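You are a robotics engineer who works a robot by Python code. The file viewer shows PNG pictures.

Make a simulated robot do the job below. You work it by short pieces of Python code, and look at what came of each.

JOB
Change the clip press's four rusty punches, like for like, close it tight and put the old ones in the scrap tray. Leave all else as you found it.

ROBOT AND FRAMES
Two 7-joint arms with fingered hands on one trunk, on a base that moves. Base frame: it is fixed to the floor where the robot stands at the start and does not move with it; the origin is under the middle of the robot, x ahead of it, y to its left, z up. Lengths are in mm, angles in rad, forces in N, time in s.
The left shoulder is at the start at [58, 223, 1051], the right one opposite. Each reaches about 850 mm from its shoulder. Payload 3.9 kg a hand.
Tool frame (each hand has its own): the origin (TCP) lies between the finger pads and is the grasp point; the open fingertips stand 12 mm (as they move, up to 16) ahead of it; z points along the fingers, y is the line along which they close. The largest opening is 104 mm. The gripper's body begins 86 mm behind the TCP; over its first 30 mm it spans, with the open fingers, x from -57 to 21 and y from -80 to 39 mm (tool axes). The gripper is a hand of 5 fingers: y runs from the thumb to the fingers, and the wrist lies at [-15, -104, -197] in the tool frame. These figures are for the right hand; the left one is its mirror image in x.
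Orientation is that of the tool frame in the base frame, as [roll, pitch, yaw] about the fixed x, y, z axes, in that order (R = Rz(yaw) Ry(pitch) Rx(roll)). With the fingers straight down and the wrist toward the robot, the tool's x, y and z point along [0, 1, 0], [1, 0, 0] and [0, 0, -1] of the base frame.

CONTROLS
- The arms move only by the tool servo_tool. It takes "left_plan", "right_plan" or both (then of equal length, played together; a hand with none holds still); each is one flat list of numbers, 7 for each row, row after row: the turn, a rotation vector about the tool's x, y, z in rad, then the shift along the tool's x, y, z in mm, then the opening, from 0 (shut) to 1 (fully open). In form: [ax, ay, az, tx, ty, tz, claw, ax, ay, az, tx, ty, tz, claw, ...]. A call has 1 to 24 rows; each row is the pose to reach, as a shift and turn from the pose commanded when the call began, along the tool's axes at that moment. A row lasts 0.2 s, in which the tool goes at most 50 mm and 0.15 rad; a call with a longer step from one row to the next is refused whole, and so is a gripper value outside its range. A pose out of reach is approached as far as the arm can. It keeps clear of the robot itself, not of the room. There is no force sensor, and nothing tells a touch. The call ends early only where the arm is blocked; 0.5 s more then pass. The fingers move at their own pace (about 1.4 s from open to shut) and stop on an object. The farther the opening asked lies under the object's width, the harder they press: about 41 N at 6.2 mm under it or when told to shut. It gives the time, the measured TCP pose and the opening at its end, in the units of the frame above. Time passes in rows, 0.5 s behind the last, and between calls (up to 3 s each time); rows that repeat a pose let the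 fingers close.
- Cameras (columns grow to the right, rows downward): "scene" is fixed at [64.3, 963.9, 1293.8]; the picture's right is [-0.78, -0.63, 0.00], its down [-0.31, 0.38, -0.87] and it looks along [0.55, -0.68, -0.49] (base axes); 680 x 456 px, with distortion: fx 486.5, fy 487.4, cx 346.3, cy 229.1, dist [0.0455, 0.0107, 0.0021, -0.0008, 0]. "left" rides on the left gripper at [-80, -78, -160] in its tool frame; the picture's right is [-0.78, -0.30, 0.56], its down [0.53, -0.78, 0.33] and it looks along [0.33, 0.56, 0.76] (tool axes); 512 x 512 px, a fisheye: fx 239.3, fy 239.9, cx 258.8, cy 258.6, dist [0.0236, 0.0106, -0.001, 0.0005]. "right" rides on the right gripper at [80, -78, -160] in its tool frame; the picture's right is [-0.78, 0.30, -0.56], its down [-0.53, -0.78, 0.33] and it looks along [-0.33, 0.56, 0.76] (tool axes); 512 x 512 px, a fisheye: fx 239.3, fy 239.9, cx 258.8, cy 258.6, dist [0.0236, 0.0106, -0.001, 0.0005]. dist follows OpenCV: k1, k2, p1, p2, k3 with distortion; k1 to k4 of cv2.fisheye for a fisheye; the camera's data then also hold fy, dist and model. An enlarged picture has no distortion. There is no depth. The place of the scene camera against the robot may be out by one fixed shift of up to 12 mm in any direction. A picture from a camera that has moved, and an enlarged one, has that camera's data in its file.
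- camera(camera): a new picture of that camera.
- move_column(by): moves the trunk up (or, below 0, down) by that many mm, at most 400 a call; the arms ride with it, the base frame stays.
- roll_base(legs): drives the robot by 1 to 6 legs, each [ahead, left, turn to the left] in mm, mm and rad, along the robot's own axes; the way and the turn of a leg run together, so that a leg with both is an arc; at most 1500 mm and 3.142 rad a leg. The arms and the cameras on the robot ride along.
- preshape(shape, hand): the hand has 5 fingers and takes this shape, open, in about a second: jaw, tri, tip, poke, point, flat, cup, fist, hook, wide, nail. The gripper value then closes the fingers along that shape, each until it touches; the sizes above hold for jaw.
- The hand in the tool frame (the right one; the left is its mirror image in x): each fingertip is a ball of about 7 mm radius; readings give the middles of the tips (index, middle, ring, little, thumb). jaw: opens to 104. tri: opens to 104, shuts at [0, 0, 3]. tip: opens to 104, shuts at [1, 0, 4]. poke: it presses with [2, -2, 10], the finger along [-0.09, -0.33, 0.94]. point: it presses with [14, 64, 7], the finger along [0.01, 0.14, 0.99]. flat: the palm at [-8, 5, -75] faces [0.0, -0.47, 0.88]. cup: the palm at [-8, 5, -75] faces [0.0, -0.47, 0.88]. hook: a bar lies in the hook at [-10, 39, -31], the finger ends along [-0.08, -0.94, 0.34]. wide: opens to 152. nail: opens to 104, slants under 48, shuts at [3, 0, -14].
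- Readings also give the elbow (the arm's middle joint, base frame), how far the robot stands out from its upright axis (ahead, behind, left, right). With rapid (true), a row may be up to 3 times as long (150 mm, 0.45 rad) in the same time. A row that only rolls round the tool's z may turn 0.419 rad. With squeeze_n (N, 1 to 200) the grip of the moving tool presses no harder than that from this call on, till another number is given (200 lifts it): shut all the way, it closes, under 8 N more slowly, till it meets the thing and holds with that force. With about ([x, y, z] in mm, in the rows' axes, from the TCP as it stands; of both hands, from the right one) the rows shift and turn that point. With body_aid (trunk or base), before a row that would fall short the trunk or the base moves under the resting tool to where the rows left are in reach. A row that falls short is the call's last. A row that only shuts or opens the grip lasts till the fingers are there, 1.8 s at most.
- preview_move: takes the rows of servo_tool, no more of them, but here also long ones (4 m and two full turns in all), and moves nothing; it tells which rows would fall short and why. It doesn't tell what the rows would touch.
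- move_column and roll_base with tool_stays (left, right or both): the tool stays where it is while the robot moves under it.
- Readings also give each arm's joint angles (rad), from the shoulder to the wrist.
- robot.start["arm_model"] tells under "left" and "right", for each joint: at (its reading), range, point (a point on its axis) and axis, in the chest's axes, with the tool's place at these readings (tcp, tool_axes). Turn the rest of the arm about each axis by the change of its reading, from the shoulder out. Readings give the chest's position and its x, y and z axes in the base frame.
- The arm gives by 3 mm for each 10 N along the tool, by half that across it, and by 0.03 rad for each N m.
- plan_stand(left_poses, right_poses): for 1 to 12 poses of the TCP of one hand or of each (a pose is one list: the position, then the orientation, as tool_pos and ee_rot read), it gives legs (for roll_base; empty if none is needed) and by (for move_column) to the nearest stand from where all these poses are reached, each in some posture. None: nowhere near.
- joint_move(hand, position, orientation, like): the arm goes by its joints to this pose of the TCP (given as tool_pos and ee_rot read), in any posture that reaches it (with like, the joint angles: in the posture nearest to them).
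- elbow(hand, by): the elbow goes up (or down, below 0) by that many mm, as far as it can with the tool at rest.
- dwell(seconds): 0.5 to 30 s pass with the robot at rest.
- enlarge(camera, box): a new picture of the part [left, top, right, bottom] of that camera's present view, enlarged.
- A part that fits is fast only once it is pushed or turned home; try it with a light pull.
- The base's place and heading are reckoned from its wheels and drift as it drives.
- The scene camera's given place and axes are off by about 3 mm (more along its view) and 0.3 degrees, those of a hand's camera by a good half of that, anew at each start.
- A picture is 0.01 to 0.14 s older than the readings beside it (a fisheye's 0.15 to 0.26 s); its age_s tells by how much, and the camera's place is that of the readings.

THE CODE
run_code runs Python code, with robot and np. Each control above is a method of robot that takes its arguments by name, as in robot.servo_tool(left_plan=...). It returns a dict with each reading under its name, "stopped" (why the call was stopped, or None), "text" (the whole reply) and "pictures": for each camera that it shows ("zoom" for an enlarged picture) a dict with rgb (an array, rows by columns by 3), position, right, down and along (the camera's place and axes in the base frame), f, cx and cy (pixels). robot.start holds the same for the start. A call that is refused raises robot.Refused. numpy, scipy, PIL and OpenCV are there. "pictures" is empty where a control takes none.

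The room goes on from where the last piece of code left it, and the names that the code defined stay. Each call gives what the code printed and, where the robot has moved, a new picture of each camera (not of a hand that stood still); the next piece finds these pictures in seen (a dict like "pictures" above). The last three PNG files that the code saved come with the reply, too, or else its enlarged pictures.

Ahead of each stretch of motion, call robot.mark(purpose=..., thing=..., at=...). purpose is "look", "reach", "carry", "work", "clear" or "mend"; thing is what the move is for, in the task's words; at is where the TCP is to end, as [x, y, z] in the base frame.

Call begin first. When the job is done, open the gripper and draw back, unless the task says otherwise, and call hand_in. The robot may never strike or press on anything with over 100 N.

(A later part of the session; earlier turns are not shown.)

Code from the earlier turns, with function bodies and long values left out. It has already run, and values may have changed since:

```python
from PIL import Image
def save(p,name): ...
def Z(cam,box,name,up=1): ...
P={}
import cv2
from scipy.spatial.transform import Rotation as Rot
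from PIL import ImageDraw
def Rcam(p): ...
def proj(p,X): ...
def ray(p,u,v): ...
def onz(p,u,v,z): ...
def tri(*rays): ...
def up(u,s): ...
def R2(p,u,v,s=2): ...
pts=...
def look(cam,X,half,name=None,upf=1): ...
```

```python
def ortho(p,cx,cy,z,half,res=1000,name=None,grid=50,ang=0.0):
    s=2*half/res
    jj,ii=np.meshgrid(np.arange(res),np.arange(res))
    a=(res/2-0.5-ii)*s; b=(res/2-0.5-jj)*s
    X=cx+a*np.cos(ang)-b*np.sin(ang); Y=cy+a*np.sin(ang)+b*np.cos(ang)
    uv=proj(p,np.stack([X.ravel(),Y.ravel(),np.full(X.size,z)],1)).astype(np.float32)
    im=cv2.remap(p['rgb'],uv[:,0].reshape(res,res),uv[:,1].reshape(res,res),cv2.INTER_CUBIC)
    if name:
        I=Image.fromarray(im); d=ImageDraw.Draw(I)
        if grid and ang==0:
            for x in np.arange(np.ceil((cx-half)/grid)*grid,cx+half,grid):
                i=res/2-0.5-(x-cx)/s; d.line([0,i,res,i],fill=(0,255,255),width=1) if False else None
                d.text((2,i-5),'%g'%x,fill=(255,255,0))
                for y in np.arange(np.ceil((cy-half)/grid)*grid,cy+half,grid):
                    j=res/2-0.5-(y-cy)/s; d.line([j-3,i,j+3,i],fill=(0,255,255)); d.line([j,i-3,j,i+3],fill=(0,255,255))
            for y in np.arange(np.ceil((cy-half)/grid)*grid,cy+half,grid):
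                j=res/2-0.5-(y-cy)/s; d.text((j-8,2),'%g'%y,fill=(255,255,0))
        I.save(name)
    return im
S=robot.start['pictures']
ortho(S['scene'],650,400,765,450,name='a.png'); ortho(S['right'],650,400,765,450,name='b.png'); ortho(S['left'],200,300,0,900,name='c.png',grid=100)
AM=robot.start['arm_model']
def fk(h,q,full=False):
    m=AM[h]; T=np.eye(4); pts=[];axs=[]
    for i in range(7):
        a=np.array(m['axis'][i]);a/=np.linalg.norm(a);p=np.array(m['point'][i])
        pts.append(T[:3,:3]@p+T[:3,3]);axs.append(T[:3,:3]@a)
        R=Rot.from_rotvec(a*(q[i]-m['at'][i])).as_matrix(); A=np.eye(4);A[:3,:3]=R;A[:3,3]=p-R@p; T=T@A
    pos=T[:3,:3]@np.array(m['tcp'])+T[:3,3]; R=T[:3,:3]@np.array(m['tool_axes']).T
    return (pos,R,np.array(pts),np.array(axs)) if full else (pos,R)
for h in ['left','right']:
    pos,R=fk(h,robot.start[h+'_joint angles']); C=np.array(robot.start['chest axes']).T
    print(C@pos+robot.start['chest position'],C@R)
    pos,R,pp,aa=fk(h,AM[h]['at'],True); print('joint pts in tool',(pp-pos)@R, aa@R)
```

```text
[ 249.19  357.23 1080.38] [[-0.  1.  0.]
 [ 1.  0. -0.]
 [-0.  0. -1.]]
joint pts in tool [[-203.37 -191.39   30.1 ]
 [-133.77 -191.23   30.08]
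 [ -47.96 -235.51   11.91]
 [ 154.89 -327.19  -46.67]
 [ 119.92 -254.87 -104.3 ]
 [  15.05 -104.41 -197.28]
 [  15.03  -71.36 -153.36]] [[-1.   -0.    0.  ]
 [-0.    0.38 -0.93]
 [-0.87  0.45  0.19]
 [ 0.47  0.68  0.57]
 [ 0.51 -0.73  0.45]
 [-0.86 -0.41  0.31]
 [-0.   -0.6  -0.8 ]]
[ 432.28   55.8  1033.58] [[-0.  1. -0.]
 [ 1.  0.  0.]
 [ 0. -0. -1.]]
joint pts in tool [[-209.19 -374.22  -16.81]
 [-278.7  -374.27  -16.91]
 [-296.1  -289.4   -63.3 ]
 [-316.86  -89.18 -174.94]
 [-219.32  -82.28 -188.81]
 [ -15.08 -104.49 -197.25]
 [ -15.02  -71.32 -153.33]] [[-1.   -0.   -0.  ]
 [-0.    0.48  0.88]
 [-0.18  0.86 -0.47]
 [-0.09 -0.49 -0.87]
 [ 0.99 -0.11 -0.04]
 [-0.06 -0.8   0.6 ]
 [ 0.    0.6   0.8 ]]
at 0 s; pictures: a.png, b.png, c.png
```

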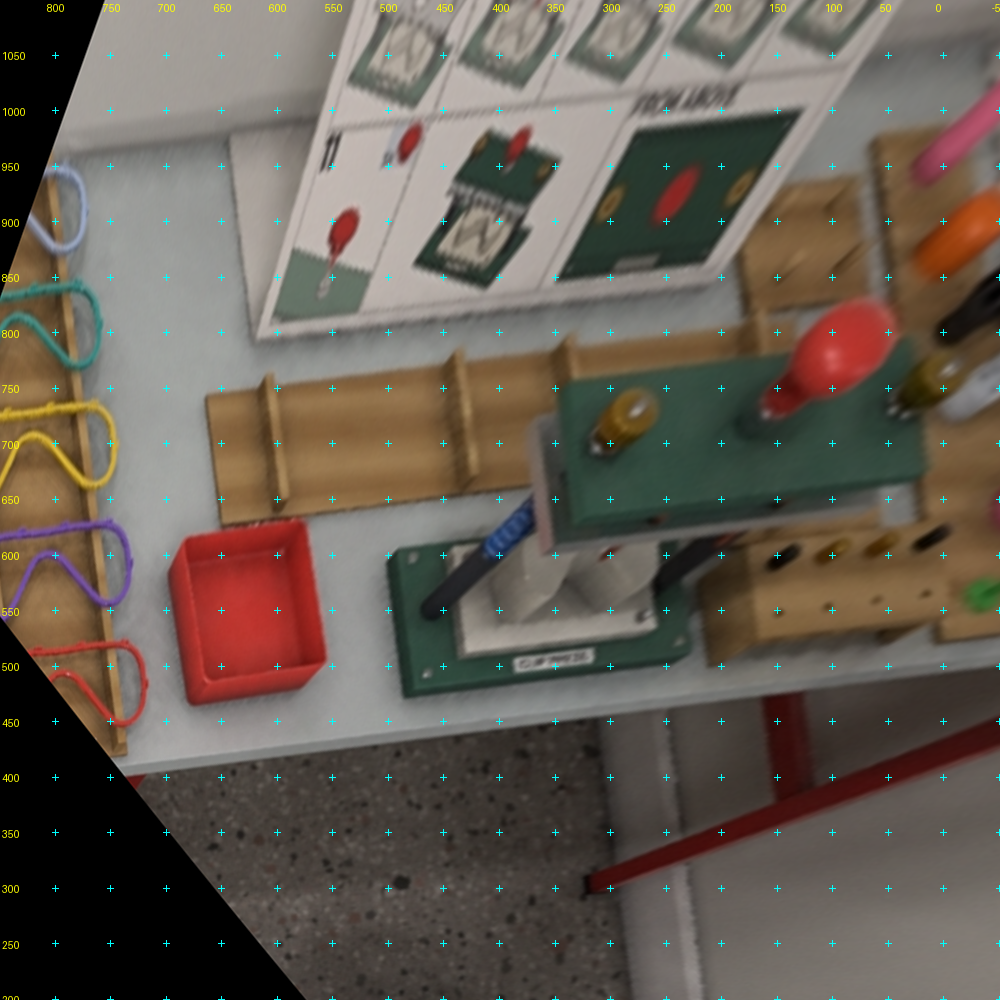

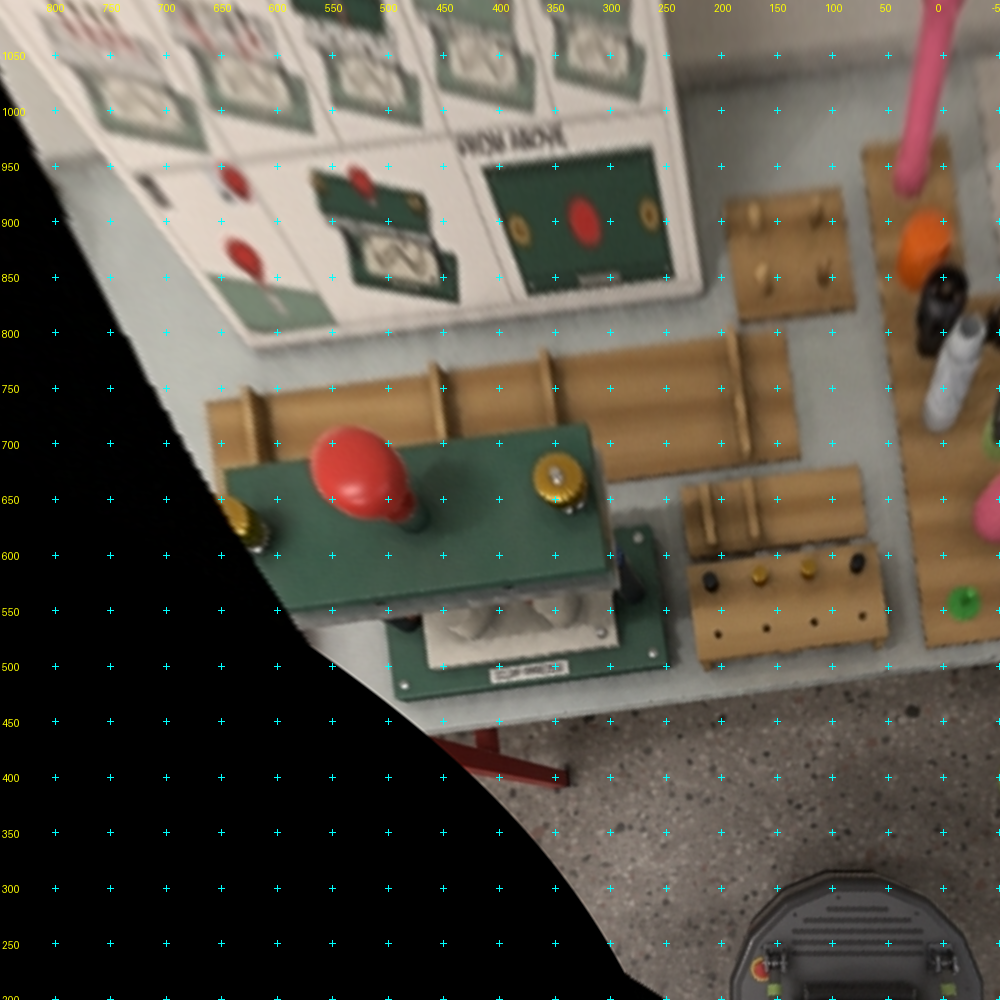

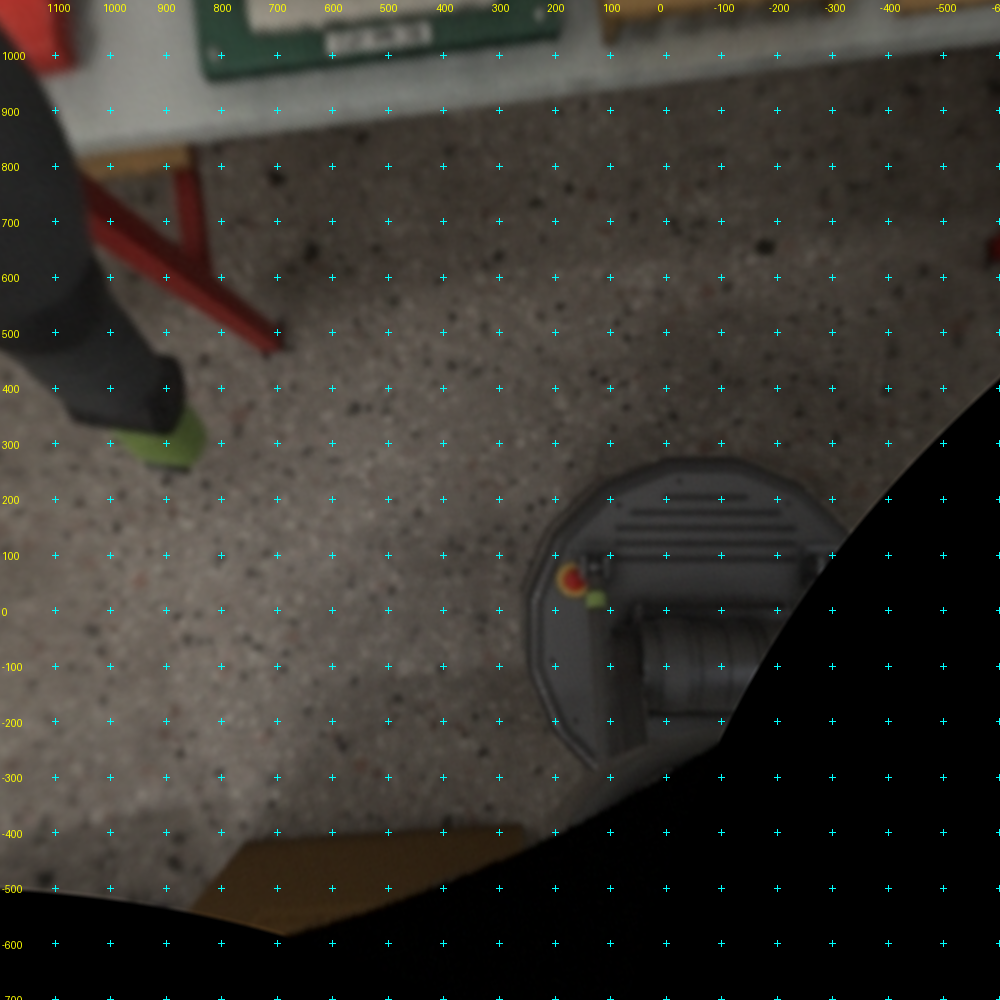

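```python
Image.fromarray(S['left']['rgb'][330:512,300:512]).resize((1060,910),Image.LANCZOS).save('a.png')
Z('left',[330,400,480,512],'b.png',2)
for uv in [(357,487),(456,450),(462,456),(348,511)]:
    o,d=ray(S['left'],*uv); print(uv,[ (o+d*(z-o[2])/d[2]).round() for z in (0,200,450,760)])
Image.fromarray(S['right']['rgb'][330:512,0:260]).resize((1040,728),Image.LANCZOS).save('c.png')
```

```text
(357, 487) [array([-406.,  764.,    0.]), array([-313.,  686.,  200.]), array([-197.,  589.,  450.]), array([-53., 468., 760.])]
(456, 450) [array([-394.,  259.,    0.]), array([-303.,  262.,  200.]), array([-189.,  267.,  450.]), array([-48., 272., 760.])]
(462, 456) [array([-437.,  243.,    0.]), array([-339.,  249.,  200.]), array([-216.,  257.,  450.]), array([-64., 266., 760.])]
(348, 511) [array([-541.,  855.,    0.]), array([-426.,  763.,  200.]), array([-283.,  647.,  450.]), array([-105.,  504.,  760.])]
at 0 s; pictures: a.png, b.png, c.png
```

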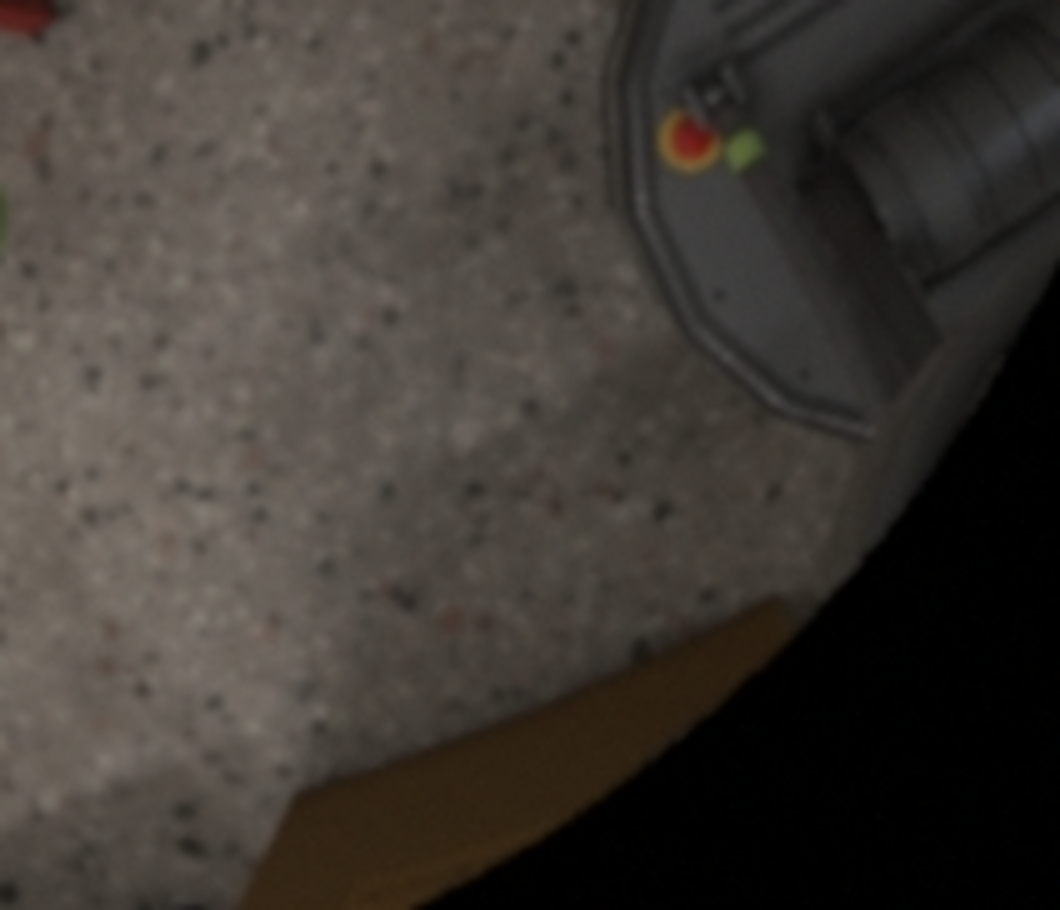

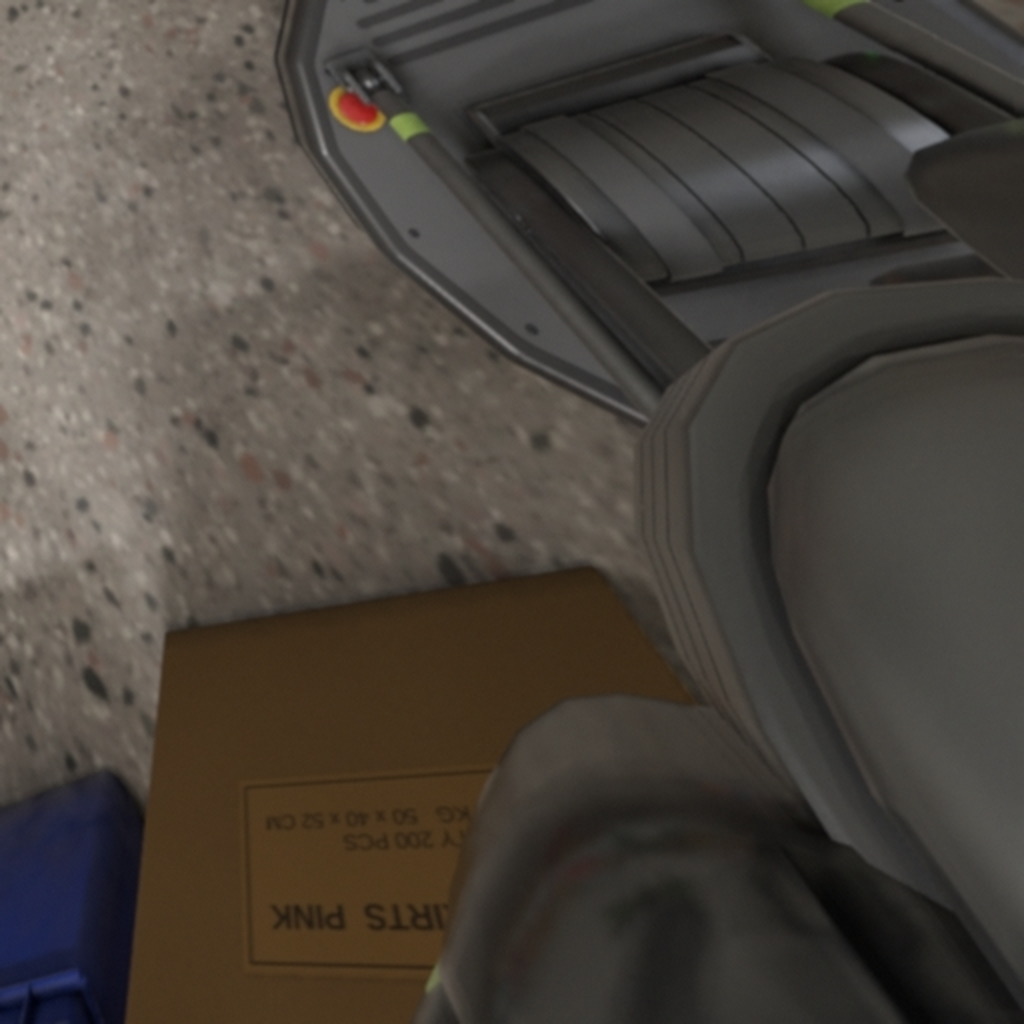

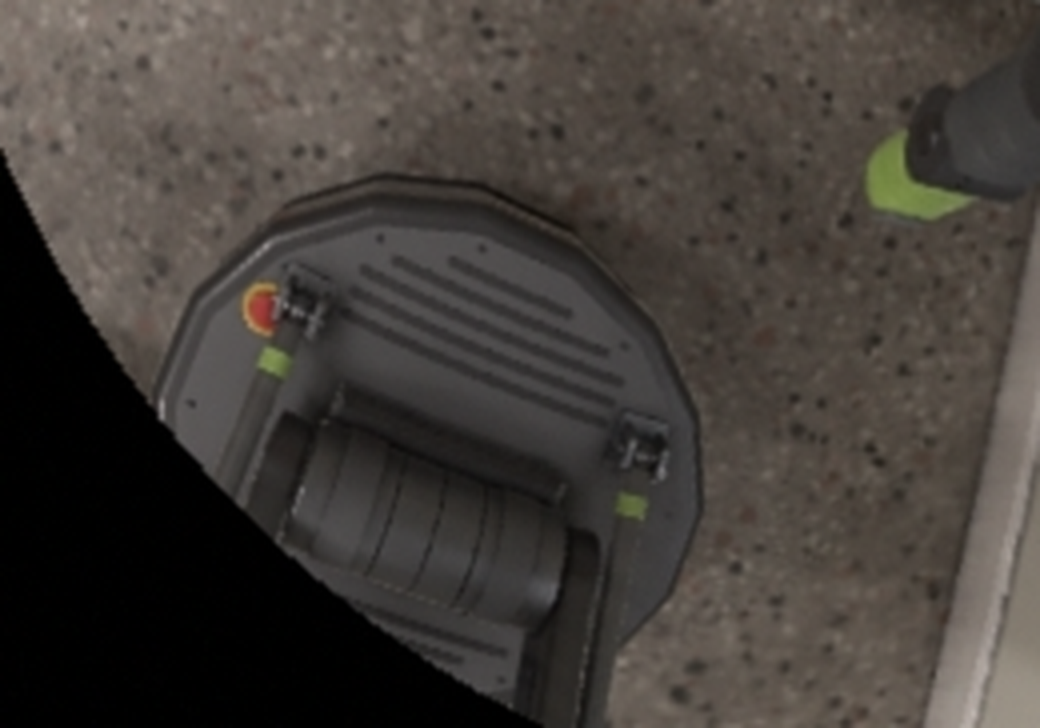

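```python
from scipy.optimize import least_squares
def Rd(yaw):  # fingers straight down, tool y pointing along world angle yaw
    y=np.array([np.cos(yaw),np.sin(yaw),0]);z=np.array([0,0,-1.]);return np.stack([np.cross(y,z),y,z],1)
def ik(h,pos,R,q0,iters=40,qref=None):
    lo,hi=np.array(AM[h]['range']).T; lo=lo+0.06;hi=hi-0.06
    q=np.clip(np.array(q0,float),lo,hi)
    for it in range(iters):
        p,Rr,pp,aa=fk(h,q,True)
        e=np.r_[(pos-p)/300,Rot.from_matrix(R@Rr.T).as_rotvec()]
        if np.linalg.norm(e)<2e-3 and it>2: break
        J=np.vstack([np.cross(aa,p-pp).T/300,aa.T]); w=np.ones(7)
        for _ in range(3):
            Jw=J*w; dq=w*(Jw.T@np.linalg.solve(Jw@Jw.T+1e-3*np.eye(6),e))
            bad=((q+dq>hi)&(dq>0)&(q>hi-0.02))|((q+dq<lo)&(dq<0)&(q<lo+0.02))
            if not bad.any(): break
            w[bad]=0
        n=np.abs(dq).max(); dq*=min(1,0.3/max(n,1e-9)); q=np.clip(q+dq,lo,hi)
    p,Rr=fk(h,q); err=np.linalg.norm(np.r_[(pos-p)/300,Rot.from_matrix(R@Rr.T).as_rotvec()])
    return q,err
def chest(bx,by,hd,dz,pitch=0.167):
    Rz=Rot.from_euler('z',hd).as_matrix(); return Rz@np.array([19,0,1056+dz])+[bx,by,0], Rz@Rot.from_euler('y',pitch).as_matrix()
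def yawrange(h,X,ch,y0):
    cp,cR=ch; pos=cR.T@(np.array(X)-cp)
    q0={'right':[1.4,0.9,-0.9,1.8,-1.8,0.9,-0.8],'left':[1.4,0.9,0.9,1.8,1.8,-0.9,0.8]}[h]
    q,e=ik(h,pos,cR.T@Rd(y0),q0,200); 
    if e>0.01: return None
    out=[]
    for s in (-1,1):
        qq=q.copy(); y=y0
        while abs(y-y0)<4:
            q2,e=ik(h,pos,cR.T@Rd(y+s*0.15),qq)
            if e>0.01: break
            y+=s*0.15;qq=q2
        out.append(round(y,2))
    return out,q.round(2)
for bx in (60,130,200):
  for dz in (0,100,200):
    ch=chest(bx,320,0.12,dz)
    print(bx,dz,yawrange('right',[562,276,905],ch,0.9),yawrange('left',[538,474,905],ch,-0.7), yawrange('right',[835,160,785],ch,0.6))
```

```text
60 0 ([-3.15, 1.05], array([ 1.54,  0.79, -1.15,  1.99, -1.83,  1.28, -2.76])) ([-3.7, 2.3], array([ 1.02,  0.3 , -0.37,  1.98,  0.9 , -1.91,  0.04])) None
60 100 ([-3.15, 1.05], array([ 1.35,  0.81, -1.25,  2.  , -2.03,  1.1 , -2.76])) ([-3.85, 0.65], array([ 0.71,  0.16, -0.25,  1.98,  0.63, -1.82, -0.24])) None
60 200 ([-3.15, 1.05], array([ 1.17,  0.79, -1.33,  1.89, -2.21,  0.92, -2.78])) ([-3.7, 1.25], array([ 0.47, -0.02, -0.11,  1.88,  0.42, -1.65, -0.55])) None
130 0 ([-3.15, 1.2], array([ 1.53,  0.85, -1.14,  2.25, -1.86,  1.33, -2.55])) ([-4.0, 2.15], array([ 0.97,  0.41, -0.38,  2.24,  1.03, -1.95,  0.24])) None
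130 100 ([-3.15, 1.2], array([ 1.31,  0.88, -1.26,  2.25, -2.14,  1.16, -2.56])) ([-4.15, 1.4], array([ 0.58,  0.23, -0.25,  2.24,  0.68, -1.89, -0.12])) None
130 200 ([-3.15, 1.35], array([ 1.11,  0.86, -1.36,  2.14, -2.39,  0.98, -2.58])) ([-4.15, 1.1], array([ 0.29, -0.  , -0.11,  2.13,  0.42, -1.72, -0.53])) None
200 0 None None ([-2.25, 0.6], array([ 1.37,  0.87, -1.24,  1.56, -1.93,  0.98, -2.94]))
200 100 None None ([-2.1, 0.6], array([ 1.28,  0.82, -1.4 ,  1.43, -1.98,  0.73, -2.94]))
200 200 ([-3.15, 1.5], array([ 1.02,  0.89, -1.41,  2.35, -2.58,  1.08, -2.41])) ([-4.6, 1.25], array([ 0.08, -0.01, -0.09,  2.36,  0.41, -1.75, -0.55])) ([-1.65, 0.6], array([ 1.3 ,  0.7 , -1.72,  1.2 , -1.89,  0.41, -2.94]))
at 0 s; pictures: none, as the robot has not moved
```

```python
def yawrange2(h,X,ch,y0=-0.3):
    cp,cR=ch; pos=cR.T@(np.array(X)-cp)
    q,e=ik(h,pos,cR.T@Rd(y0),[1.5,0.7,-1.2,1.8,-1.8,1.2,-1.6],200)
    if e>0.01: return None
    out=[];mx=0
    for s in (-1,1):
        qq=q.copy(); y=y0
        while abs(y-y0)<3:
            q2,e=ik(h,pos,cR.T@Rd(y+s*0.15),qq)
            if e>0.01: break
            y+=s*0.15;qq=q2
        out.append(round(y,2))
    return out,list(q.round(1))
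for bx,by,hd in [(90,300,0.12),(90,400,0.12),(100,300,0.35),(100,220,0.5),(140,350,0.25)]:
    ch=chest(bx,by,hd,120); print(bx,by,hd)
    for n,X in dict(nR=[562,276,905],nL=[538,474,905],tray=[550,625,790],rack=[572,83,805],rest=[735,268,830],nrest=[645,110,775]).items():
        r=yawrange2('right',X,ch,hd-0.3); print('   ',n,None if r is None else (r[0],np.array(r[1])))
def eul(R): return list(Rot.from_matrix(R).as_euler('xyz'))
poses=[[562,276,905]+eul(Rd(y)) for y in (0.9,-2.0)]+[[538,474,905]+eul(Rd(y)) for y in (1.0,-1.8)]+[[550,625,790]+eul(Rd(0.6)),[572,83,805]+eul(Rd(0.12)),[735,268,830]+eul(Rd(0.12))]
print(robot.plan_stand(right_poses=poses))
```

```text
90 300 0.12
    nR ([-3.33, 1.17], array([ 1.6,  0.5, -1.6,  2.1, -2.4,  1.7, -1.3]))
    nL ([-0.93, 1.32], array([ 1.6, -0.1, -1.7,  1.6, -2.3,  1.8, -1.2]))
    tray None
    rack ([-3.33, 0.87], array([ 1.2,  1.1, -1.6,  2.1, -2.7,  1.3, -1.5]))
    rest ([-1.53, 0.72], array([ 1.5,  0.4, -1.6,  1.4, -2.5,  1.3, -1.7]))
    nrest ([-3.33, 0.72], array([ 1.2,  0.9, -1.6,  1.8, -2.7,  1.2, -1.6]))
90 400 0.12
    nR ([-3.33, 1.02], array([ 1.5,  0.9, -1.6,  2.3, -2.4,  1.6, -1.4]))
    nL ([-3.33, 1.32], array([ 1.6,  0.2, -1.7,  1.9, -2.3,  1.8, -1.2]))
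    tray ([-0.33, 1.32], array([ 1.4, -0.3, -1.8,  1.1, -2.5,  1.5, -1.2]))
    rack ([-3.33, 0.57], array([ 1.1,  1.4, -1.5,  2.1, -2.7,  1. , -1.7]))
    rest ([-1.98, 0.57], array([ 1.4,  0.7, -1.5,  1.5, -2.5,  1.2, -1.8]))
    nrest ([-3.33, 0.57], array([ 1.2,  1.1, -1.5,  1.8, -2.6,  1. , -1.8]))
100 300 0.35
    nR ([-3.1, 1.25], array([ 1.5,  0.9, -1.6,  2.4, -2.5,  1.7, -1.4]))
    nL ([-3.1, 1.55], array([ 1.6,  0.2, -1.6,  1.9, -2.3,  1.8, -1.2]))
    tray ([-0.1, 1.4], array([ 1.4, -0.3, -1.8,  1. , -2.5,  1.4, -1.4]))
    rack ([-3.1, 2.15], array([-0. ,  1.4, -0.4,  2.3, -2.8,  1. , -1.7]))
    rest ([-2.35, 0.8], array([ 1.4,  0.8, -1.5,  1.7, -2.5,  1.2, -1.8]))
    nrest ([-3.1, 0.8], array([ 1.1,  1.3, -1.5,  2. , -2.7,  1. , -1.7]))
100 220 0.5
    nR ([-2.95, 1.4], array([ 1.5,  0.8, -1.6,  2.3, -2.4,  1.7, -1.4]))
    nL ([-2.95, 1.55], array([ 1.6,  0.2, -1.6,  1.8, -2.3,  1.7, -1.3]))
    tray ([0.2, 1.4], array([ 1.4, -0.3, -1.7,  0.8, -2.4,  1.3, -1.5]))
    rack None
    rest ([-2.35, 0.95], array([ 1.4,  0.9, -1.5,  1.7, -2.5,  1.2, -1.8]))
    nrest ([-2.95, 0.95], array([ 1.1,  1.3, -1.5,  2.1, -2.8,  1. , -1.6]))
140 350 0.25
    nR None
    nL ([-3.2, 1.6], array([ 1.6,  0.2, -1.7,  2. , -2.3,  1.9, -1.1]))
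    tray ([-0.2, 1.45], array([ 1.4, -0.3, -1.8,  1.2, -2.5,  1.6, -1.2]))
    rack ([-0.05, 0.7], array([-0.4,  1.3,  0. ,  2.3, -2.8,  1.1, -1.9]))
    rest ([-3.2, 0.85], array([ 1.4,  0.8, -1.6,  1.8, -2.5,  1.3, -1.7]))
    nrest ([-3.2, 0.7], array([ 1.1,  1.3, -1.5,  2.1, -2.8,  1. , -1.6]))
{'stopped': None, 'text': 'legs: [[150.0, 450.0, 0.0]]\nby: 0.0', 'legs': [[150.0, 450.0, 0.0]], 'by': 0.0, 'pictures': {}}
at 0 s; pictures: scene
```

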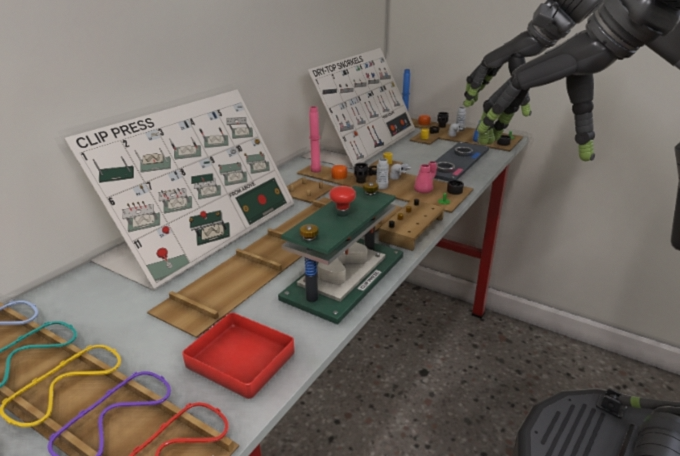

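```python
for pitch in (0.167,0.03):
    ch=chest(110,390,0.15,170,pitch)
    for n,X in dict(nR=[562,276,905],nL=[538,474,905],tray=[550,615,790],rack=[572,83,805],rest=[735,268,830],nrest=[645,110,775]).items():
        r=yawrange2('right',X,ch,0.3 if n=='tray' else -0.15); print('   ',n,None if r is None else (r[0],np.array(r[1])))
robot.mark(purpose='reach',thing='clip press',at=[528,512,1203])
r=robot.move_column(by=170); print(r['text'])
```

```text
nR ([-3.3, 1.05], array([ 1.4,  0.9, -1.6,  2.3, -2.6,  1.6, -1.4]))
    nL ([-3.3, 1.5], array([ 1.5,  0.2, -1.7,  1.9, -2.4,  1.8, -1.1]))
    tray ([-0.3, 1.35], array([ 1.3, -0.1, -1.8,  1.3, -2.6,  1.3, -1.5]))
    rack ([-0.15, 0.6], array([-0. ,  1.1, -0.3,  2.1, -2.8,  1.1, -2.1]))
    rest ([-2.1, 0.75], array([ 1.3,  0.7, -1.6,  1.5, -2.6,  1.1, -1.7]))
    nrest ([-3.3, 0.6], array([ 1.1,  1.1, -1.5,  1.8, -2.8,  0.9, -1.6]))
    nR ([-3.3, 1.05], array([ 1.3,  0.9, -1.7,  2.3, -2.6,  1.6, -1.3]))
    nL ([-3.3, 1.5], array([ 1.4,  0.2, -1.8,  1.9, -2.4,  1.8, -1.1]))
    tray ([-0.3, 1.35], array([ 1.2, -0.1, -1.8,  1.3, -2.6,  1.2, -1.5]))
    rack ([-0.15, 0.6], array([-0.2,  1. , -0.3,  2.1, -2.8,  1.1, -2.1]))
    rest ([-1.95, 0.75], array([ 1.2,  0.7, -1.6,  1.5, -2.6,  1.1, -1.7]))
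    nrest ([-3.3, 0.6], array([ 0.9,  1.1, -1.6,  1.8, -2.8,  0.9, -1.6]))
time_s: 2.8
left_tool_pos: [248.3, 359.3, 1249.6]
left_ee_rot: [3.14, 0.005, 1.573]
left_gripper_width: 103.6
left_shape: jaw
left_fingertips: [[-6.1, 57.7, 3.1], [11.2, 59.4, 4.0], [28.0, 60.0, 0.2], [42.8, 56.6, -19.2], [-0.4, -59.3, 1.5]]
left_joint angles: [1.011, 1.967, -0.204, 2.302, 1.965, -1.449, 0.6]
left_elbow: [-81.0, 525.0, 1313.5]
right_tool_pos: [431.4, 58.6, 1202.8]
right_ee_rot: [-3.139, 0.006, 1.572]
right_gripper_width: 103.4
right_shape: jaw
right_fingertips: [[5.6, 58.2, 2.9], [-11.5, 59.6, 4.5], [-27.7, 59.3, 0.0], [-43.6, 56.9, -18.8], [0.7, -59.1, 1.9]]
right_joint angles: [2.028, 0.173, -1.52, 1.707, -1.761, 1.614, -1.618]
right_elbow: [304.6, -260.2, 1370.1]
trunk travel left (down, up): [-345.0, 46.0]
robot x, y, heading: [-0.3, -1.0, 0.0]
stands out: [508.0, 338.0, 608.0, 308.0]
chest position: [-27.2, 3.2, 1230.5]
chest axes: [[1.0, 0.0, -0.0088], [0.0, 1.0, -0.0021], [0.0088, 0.0021, 1.0]]
at 3 s; pictures: scene, right, left
```

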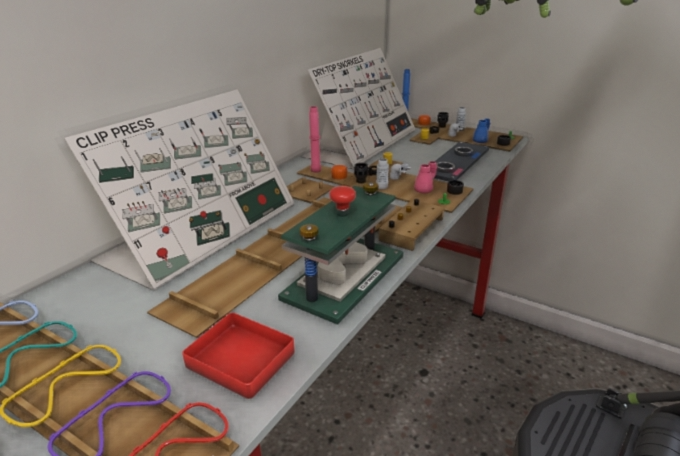

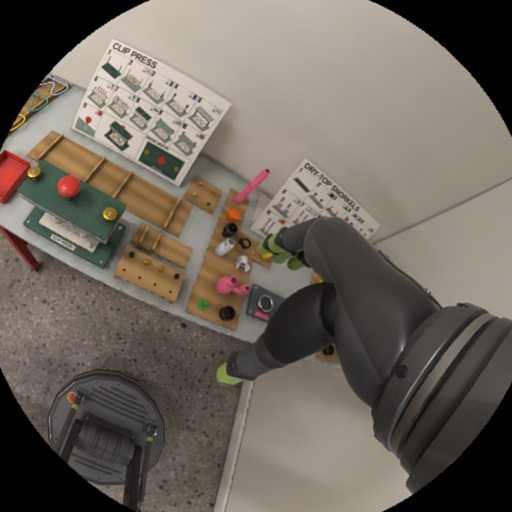

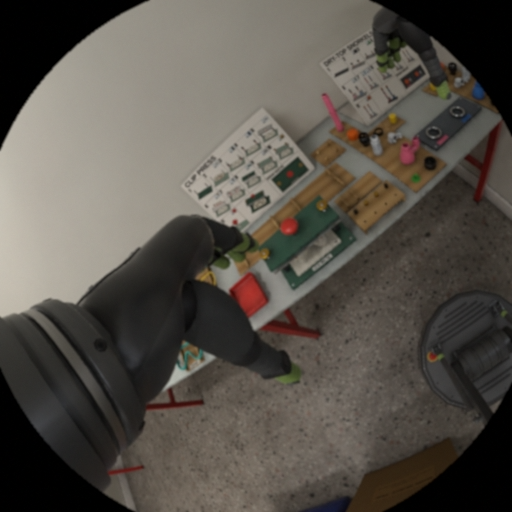

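```python
P['r_up1']=look('right',[560,280,850],150); P['l_up1']=look('left',[550,380,850],160)
th=0.2; d=Rot.from_euler('z',-th/2).apply([150,365,0])/np.sinc(th/2/np.pi)
robot.mark(purpose='reach',thing='clip press',at=[561,508,1203])
r=robot.roll_base(legs=[[float(d[0]),float(d[1]),th]]); print(r['text'])
```

```text
time_s: 6.0
left_tool_pos: [314.6, 766.8, 1250.6]
left_ee_rot: [3.137, 0.005, 1.779]
left_gripper_width: 103.6
left_shape: jaw
left_fingertips: [[-6.1, 57.7, 3.1], [11.2, 59.4, 4.0], [28.0, 60.0, 0.2], [42.8, 56.6, -19.2], [-0.4, -59.3, 1.5]]
left_joint angles: [1.009, 1.969, -0.199, 2.302, 1.965, -1.45, 0.602]
left_elbow: [-39.1, 864.4, 1313.9]
right_tool_pos: [556.8, 510.3, 1202.9]
right_ee_rot: [-3.141, 0.004, 1.777]
right_gripper_width: 103.4
right_shape: jaw
right_fingertips: [[5.6, 58.2, 2.9], [-11.5, 59.6, 4.5], [-27.7, 59.3, 0.0], [-43.6, 56.9, -18.8], [0.7, -59.1, 1.9]]
right_joint angles: [2.028, 0.175, -1.52, 1.707, -1.761, 1.614, -1.62]
right_elbow: [496.8, 171.6, 1372.9]
trunk travel left (down, up): [-345.0, 46.0]
robot x, y, heading: [145.8, 364.6, 0.21]
stands out: [508.0, 338.0, 608.0, 309.0]
chest position: [119.7, 359.2, 1231.4]
chest axes: [[0.9785, 0.206, -0.0087], [-0.206, 0.9785, -0.002], [0.0081, 0.0038, 1.0]]
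at 6 s; pictures: scene, right, left, 026_zoom.png, 028_zoom.png
```

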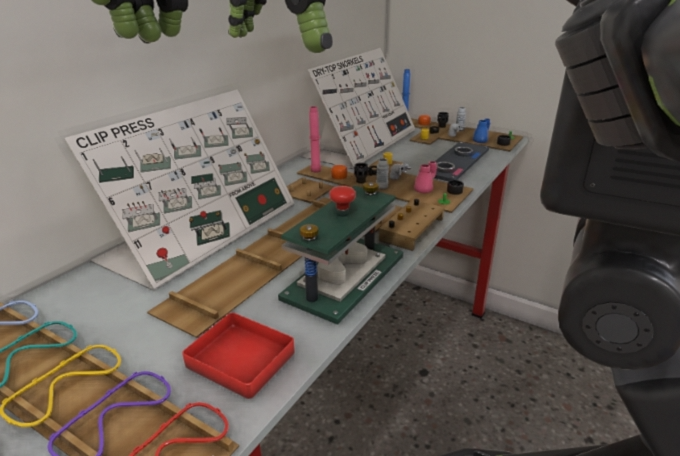

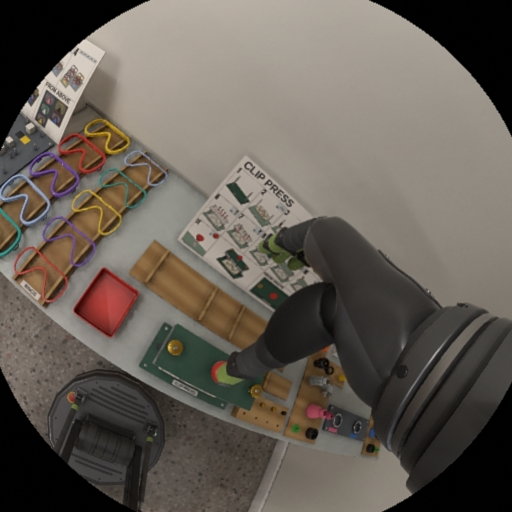

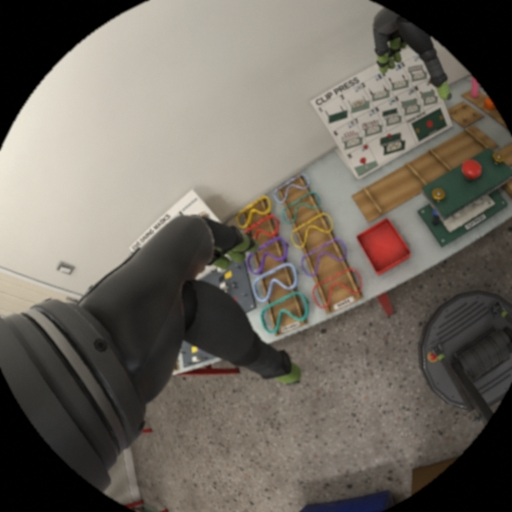

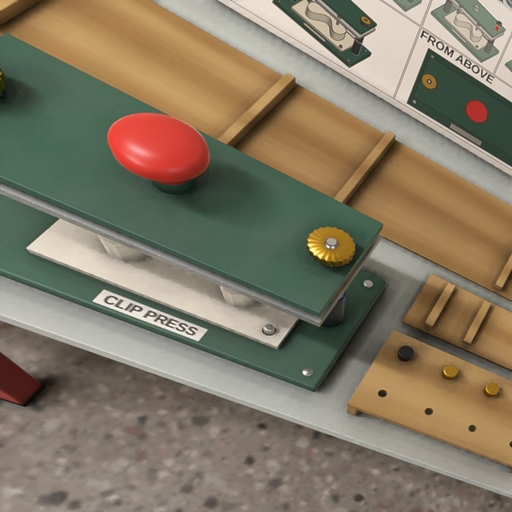

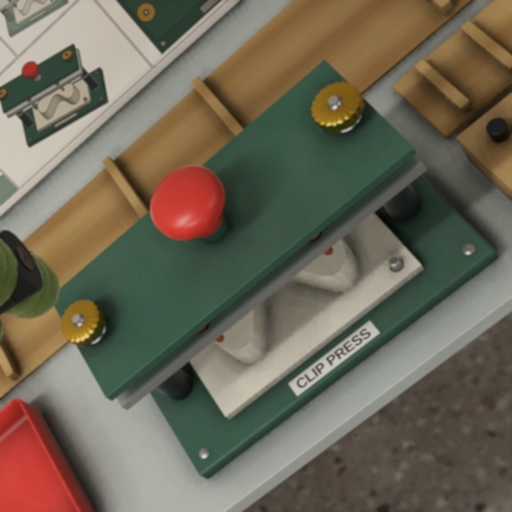

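```python
P['r3']=look('right',[538,474,880],100,'a.png',2)
P['r4']=look('right',[570,220,850],140,'b.png',2)
P['l3']=look('left',[550,380,860],150,'c.png',2)
for k in ['r3','r4','l3']: print(k,P[k]['f'],P[k]['position'])
```

```text
r3 911.2 [ 463.9  573.  1362.7]
r4 768.8 [ 463.9  573.  1362.7]
l3 245.6 [ 254.6  672.5 1411. ]
at 6 s; pictures: a.png, b.png, c.png
```

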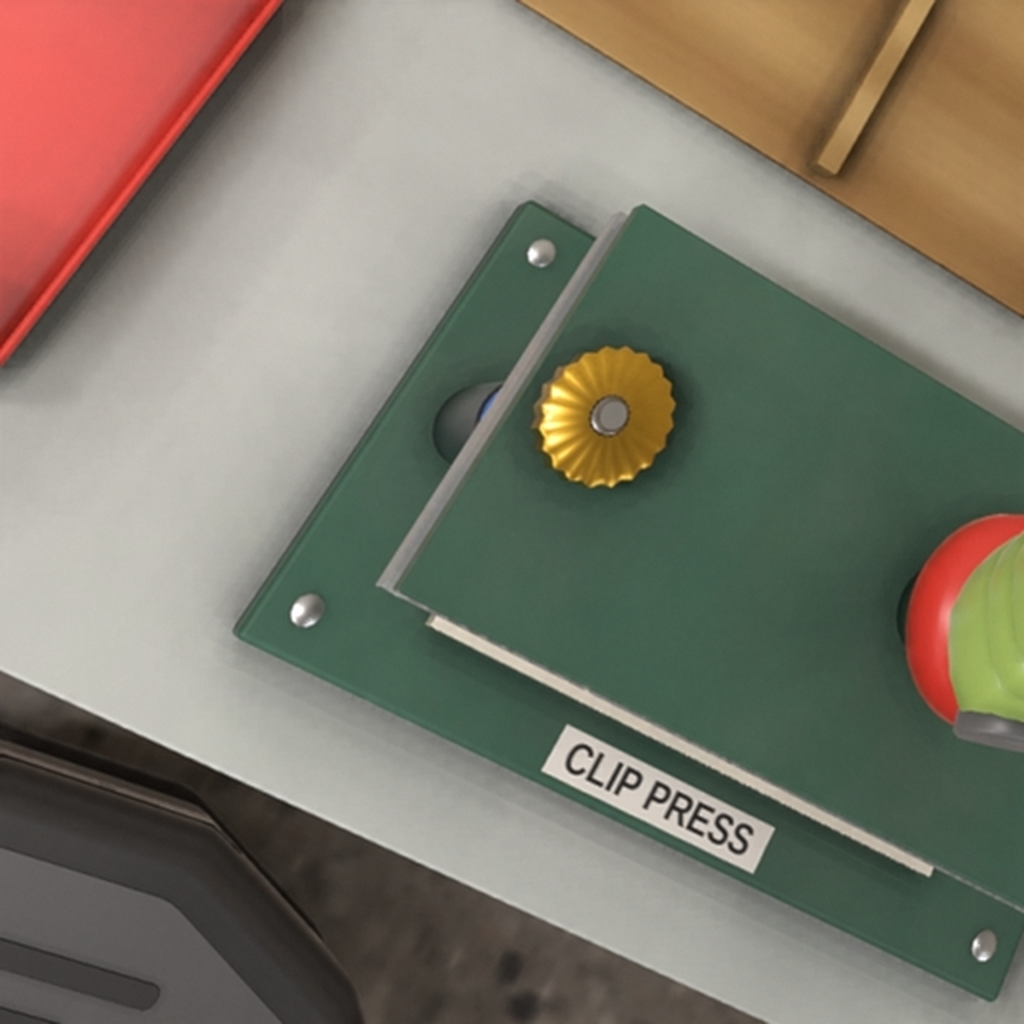

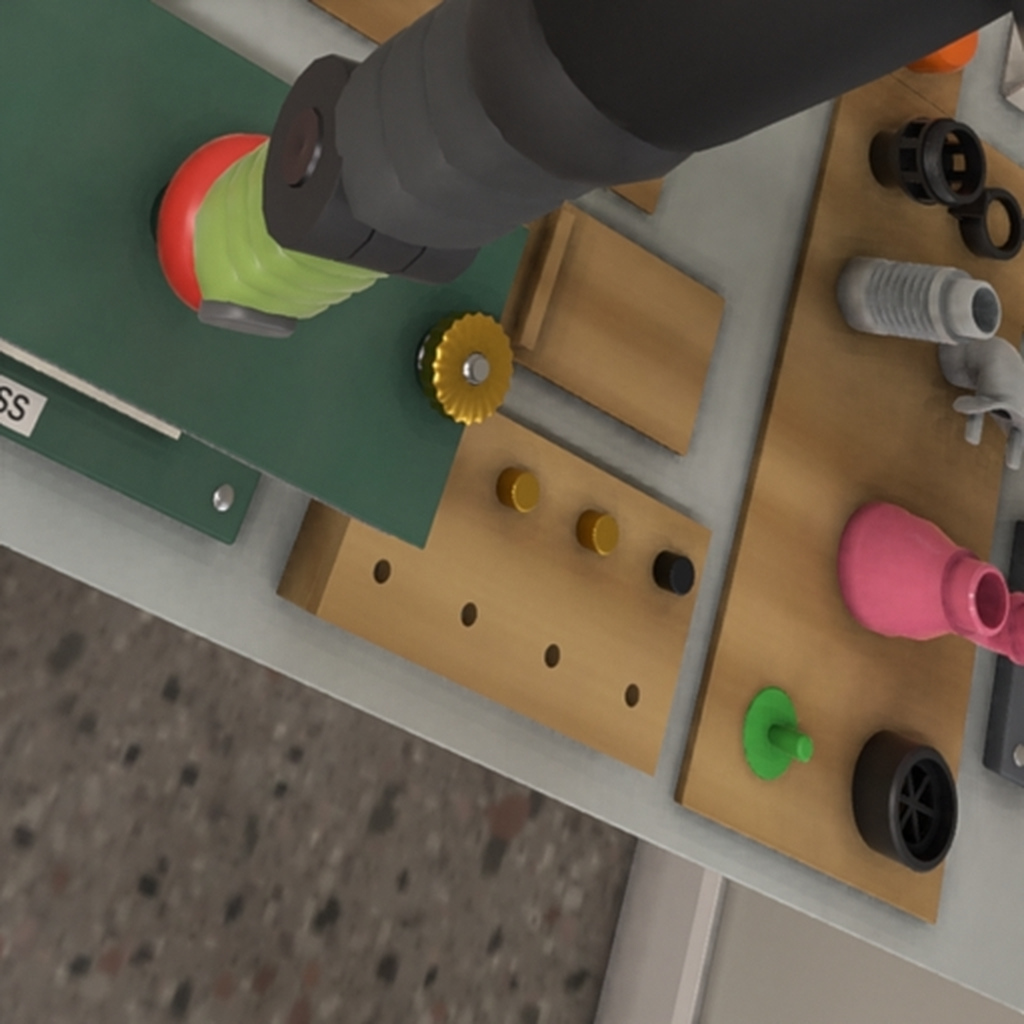

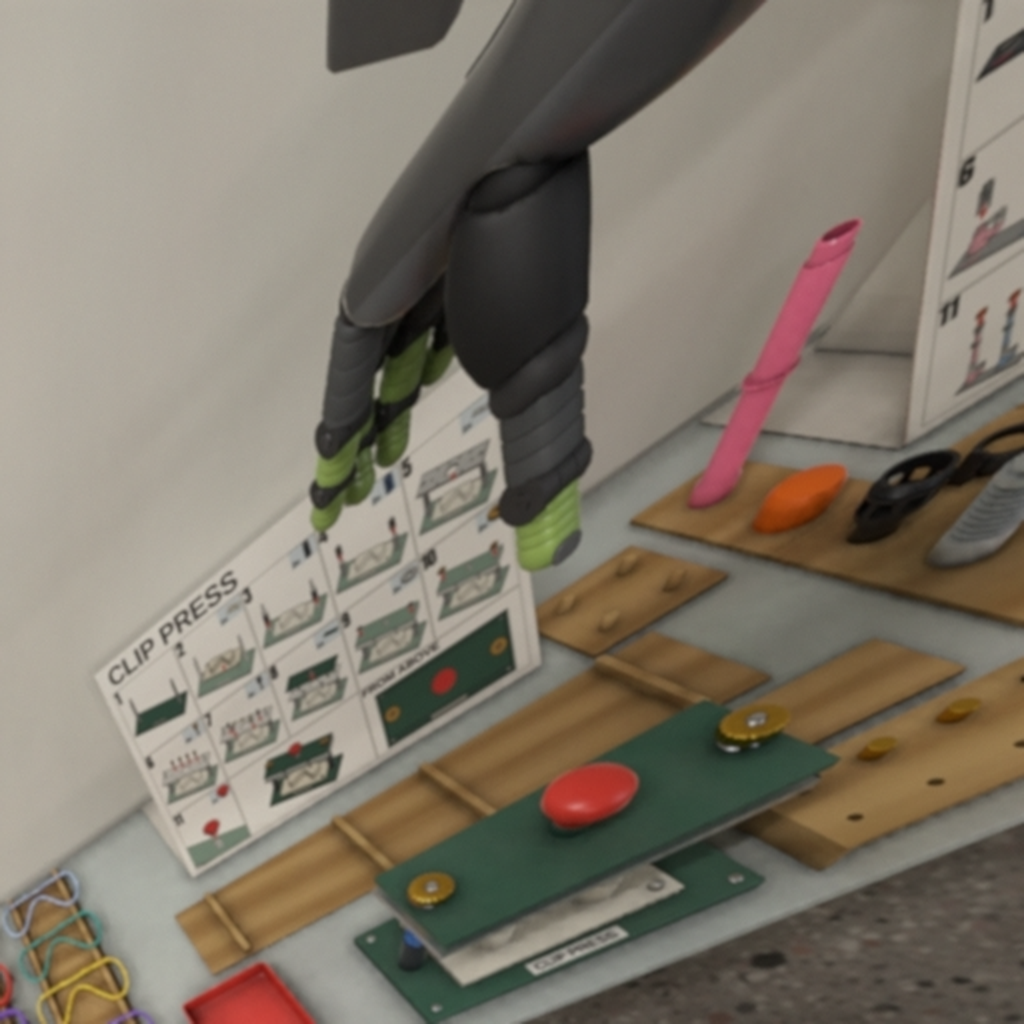

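```python
OBS=[]
META={}
def addobs(key,cam,pose,s,d,pre=False,w=1.0):
    META[key]=(cam,pose,pre)
    for n,(u,v) in d.items(): OBS.append((key,n,up(u,s),up(v,s),w*(0.7 if s<=1.01 else 1.0)))
addobs('r1','right','ra',2,dict(postR=(182,234),screwFR=(113,684),screwBR=(281,459),topFR=(146,452),topBR=(332,230),new0=(390,638),new1=(512,697),new2=(624,751),new3=(728,802),hole0=(326,750),hole1=(454,807),hole2=(572,859),hole3=(682,908)),True)
addobs('r2','right','ra',2,dict(postL=(177,496),postR=(706,806),screwFL=(239,802),screwFR=(678,993),topFL=(34,558),topBL=(270,496),topBR=(769,803)),True)
addobs('l1','left','la',2,dict(postR=(597,147),screwFR=(903,493),screwFL=(378,929),topFR=(767,243),topBR=(595,86),new0=(959,233)),True,0.7)
addobs('r_up1','right','rb',1,dict(postR=(331,242),screwFR=(307,372),screwBR=(368,283),topBR=(382,224),new0=(405,352),new1=(451,370),new2=(492,387),hole0=(382,393),hole1=(429,411),hole2=(472,428)),True)
addobs('l_up1','left','lb',1,dict(postR=(333,102),postL=(78,319),screwFL=(204,453),screwFR=(469,249),topBR=(324,59),topFR=(417,152)),True,0.7)
addobs('r3','right','rc',2,dict(postL=(612,414),screwBL=(541,253),screwFL=(308,610),screwFR=(984,945),topBL=(643,205),topFL=(399,589)))
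addobs('r4','right','rc',2,dict(postR=(478,369),screwFR=(223,497),topFR=(424,548),topBR=(529,229),new1=(524,492),new2=(604,535),new3=(681,576),hole0=(382,571),hole1=(469,614),hole2=(552,655),hole3=(632,695)))
addobs('l3','left','lc',2,dict(postL=(432,887),postR=(757,718),screwFL=(436,1008),screwFR=(736,878),screwBL=(371,939),hole0=(855,817),hole1=(936,782)),False,0.7)
addobs('s1','scene','s',1,dict(postR=(413,36),postL=(237,163),screwFL=(313,404),screwFR=(486,233),screwBL=(174,349),topFR=(485,73),topBR=(367,44),topFL=(290,233),topBL=(160,186)))
addobs('s2','scene','s',1,dict(new0=(233,259),new1=(273,224),new2=(311,191),new3=(346,159),hole0=(313,303),hole1=(351,266),hole2=(387,231),hole3=(421,199),postR=(139,84),screwFR=(252,395),topFR=(251,142),topBR=(65,95)))
CAL={'right':np.zeros(6),'left':np.zeros(6),'scene':np.zeros(6)}; PN={}; ODO=np.zeros(3); PT={}
def fix(p,cam,pn=None,cal=None,odo=None):
    c=CAL[cam] if cal is None else cal
    R=Rcam(p); pos=np.array(p['position'],float)+R.T@c[:3]; R=Rot.from_rotvec(c[3:]).as_matrix()@R
    if pn is not None:
        dR=Rot.from_rotvec(pn[3:]).as_matrix(); piv=pos+R[2]*190
        pos=piv+dR@(pos-piv)+pn[:3]; R=R@dR.T
    if odo is not None:
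        dR=Rot.from_euler('z',odo[2]).as_matrix(); pos=dR@pos+[odo[0],odo[1],0]; R=R@dR.T
    q=dict(p); q.update(position=pos,right=R[0],down=R[1],along=R[2]); return q
def FP(key):
    cam,pose,pre=META[key]; return fix(P[key],cam,PN.get(pose),None,ODO if pre else None)
def bundle(verbose=True,sp=0.4,sr=0.002):
    global ODO
    names=sorted({o[1] for o in OBS}); names=[n for n in names if len({META[o[0]][1] for o in OBS if o[1]==n})>1]
    poses=sorted({m[1] for m in META.values() if m[0]!='scene'}); keys=sorted({o[0] for o in OBS})
    for n in names:
        if n not in PT: PT[n]=tri(*[ray(FP(o[0]),o[2],o[3]) for o in OBS if o[1]==n])[0]
    grp={k:[o for o in OBS if o[0]==k and o[1] in names] for k in keys}
    x0=np.r_[CAL['right'],CAL['left'],CAL['scene'],ODO,np.concatenate([PN.get(p,np.zeros(6)) for p in poses]),np.concatenate([PT[n] for n in names])]
    sig=np.r_[[1.7]*3,[.003]*3,[1.7]*3,[.003]*3,[8]*3,[.005]*3,10,10,.02,([sp]*3+[sr]*3)*len(poses)]
    ns=len(sig)
    def res(x,det=False):
        cal=dict(right=x[:6],left=x[6:12],scene=x[12:18]); X=x[ns:].reshape(-1,3); out=[x[:ns]/sig]; D=[]
        for k,g in grp.items():
            if not g: continue
            cam,pose,pre=META[k]; pn=None if cam=='scene' else x[21+6*poses.index(pose):][:6]
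            q=fix(P[k],cam,pn,cal[cam],x[18:21] if pre else None)
            e=np.atleast_2d(proj(q,X[[names.index(o[1]) for o in g]]))-np.array([o[2:4] for o in g])
            out.append((e*np.array([o[4] for o in g])[:,None]/0.7).ravel()); D+=[(k,o[1],ee) for o,ee in zip(g,e)]
        return D if det else np.concatenate(out)
    s=least_squares(res,x0,x_scale=np.r_[sig,np.ones(3*len(names))],loss='soft_l1',f_scale=2.0); x=s.x
    CAL.update(right=x[:6],left=x[6:12],scene=x[12:18]); ODO=x[18:21]
    for i,p in enumerate(poses): PN[p]=x[21+6*i:][:6]
    sd=np.sqrt(np.diag(np.linalg.inv(s.jac.T@s.jac)))
    for i,n in enumerate(names):
        PT[n]=x[ns+3*i:][:3]
        if verbose: print(n,PT[n],sd[ns+3*i:][:3])
    D=res(x,True); print('rms',np.sqrt(np.mean([d[2]@d[2] for d in D])),[(d[0],d[1],d[2].round(1)) for d in D if np.linalg.norm(d[2])>2])
    for c in CAL: print(c,CAL[c][:3],CAL[c][3:]*1000)
    print('odo',ODO*[1,1,1000],'sd right',sd[:3],sd[3:6]*1000)
bundle()
print(np.linalg.norm(PT['postL']-PT['postR']),np.linalg.norm(PT['hole0']-PT['hole3']))
```

```text
hole0 [519.35 194.9  782.  ] [2.25 3.16 3.23]
hole1 [524.63 153.16 781.93] [2.31 3.37 3.27]
hole2 [529.88 111.57 781.93] [2.38 3.59 3.32]
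hole3 [535.23  69.32 781.27] [2.47 3.88 3.42]
new0 [560.91 200.33 793.33] [2.35 3.13 3.19]
new1 [566.21 158.64 793.09] [2.41 3.35 3.22]
new2 [571.33 117.25 793.34] [2.48 3.57 3.28]
new3 [576.56  75.64 793.5 ] [2.57 3.85 3.36]
postL [538.92 476.85 908.3 ] [1.93 1.9  2.59]
postR [564.39 274.54 908.09] [2.13 2.65 2.52]
screwBL [585.09 493.72 765.44] [2.32 2.06 3.52]
screwBR [614.36 269.83 764.51] [4.61 3.55 7.53]
screwFL [482.07 480.53 765.69] [2.02 2.03 3.31]
screwFR [510.42 256.37 765.  ] [2.19 2.88 3.27]
topBL [583.04 497.74 886.71] [2.09 1.88 2.74]
topBR [612.61 264.59 886.23] [2.32 2.75 2.66]
topFL [490.88 486.51 885.54] [1.86 1.88 2.7 ]
topFR [520.1  252.59 885.72] [2.06 2.75 2.62]
rms 0.8866228468437881 [('l1', 'topFR', array([-1.5, -2.5])), ('l_up1', 'topBR', array([1.5, 1.8])), ('l_up1', 'topFR', array([-2.3, -3.2])), ('s1', 'postR', array([0.5, 2.2]))]
right [0.47 0.43 0.07] [ 0.84 -1.79 -0.75]
left [-0.24 -0.21  0.28] [ 2.83 -0.61  1.05]
scene [  0.09   6.68 -10.67] [ 4.11  1.42 -2.19]
odo [-3.51 -2.94 -0.82] sd right [1.42 1.4  1.38] [2.24 2.34 2.08]
203.90982595475577 126.58485183537046
at 6 s; pictures: none, as the robot has not moved
```

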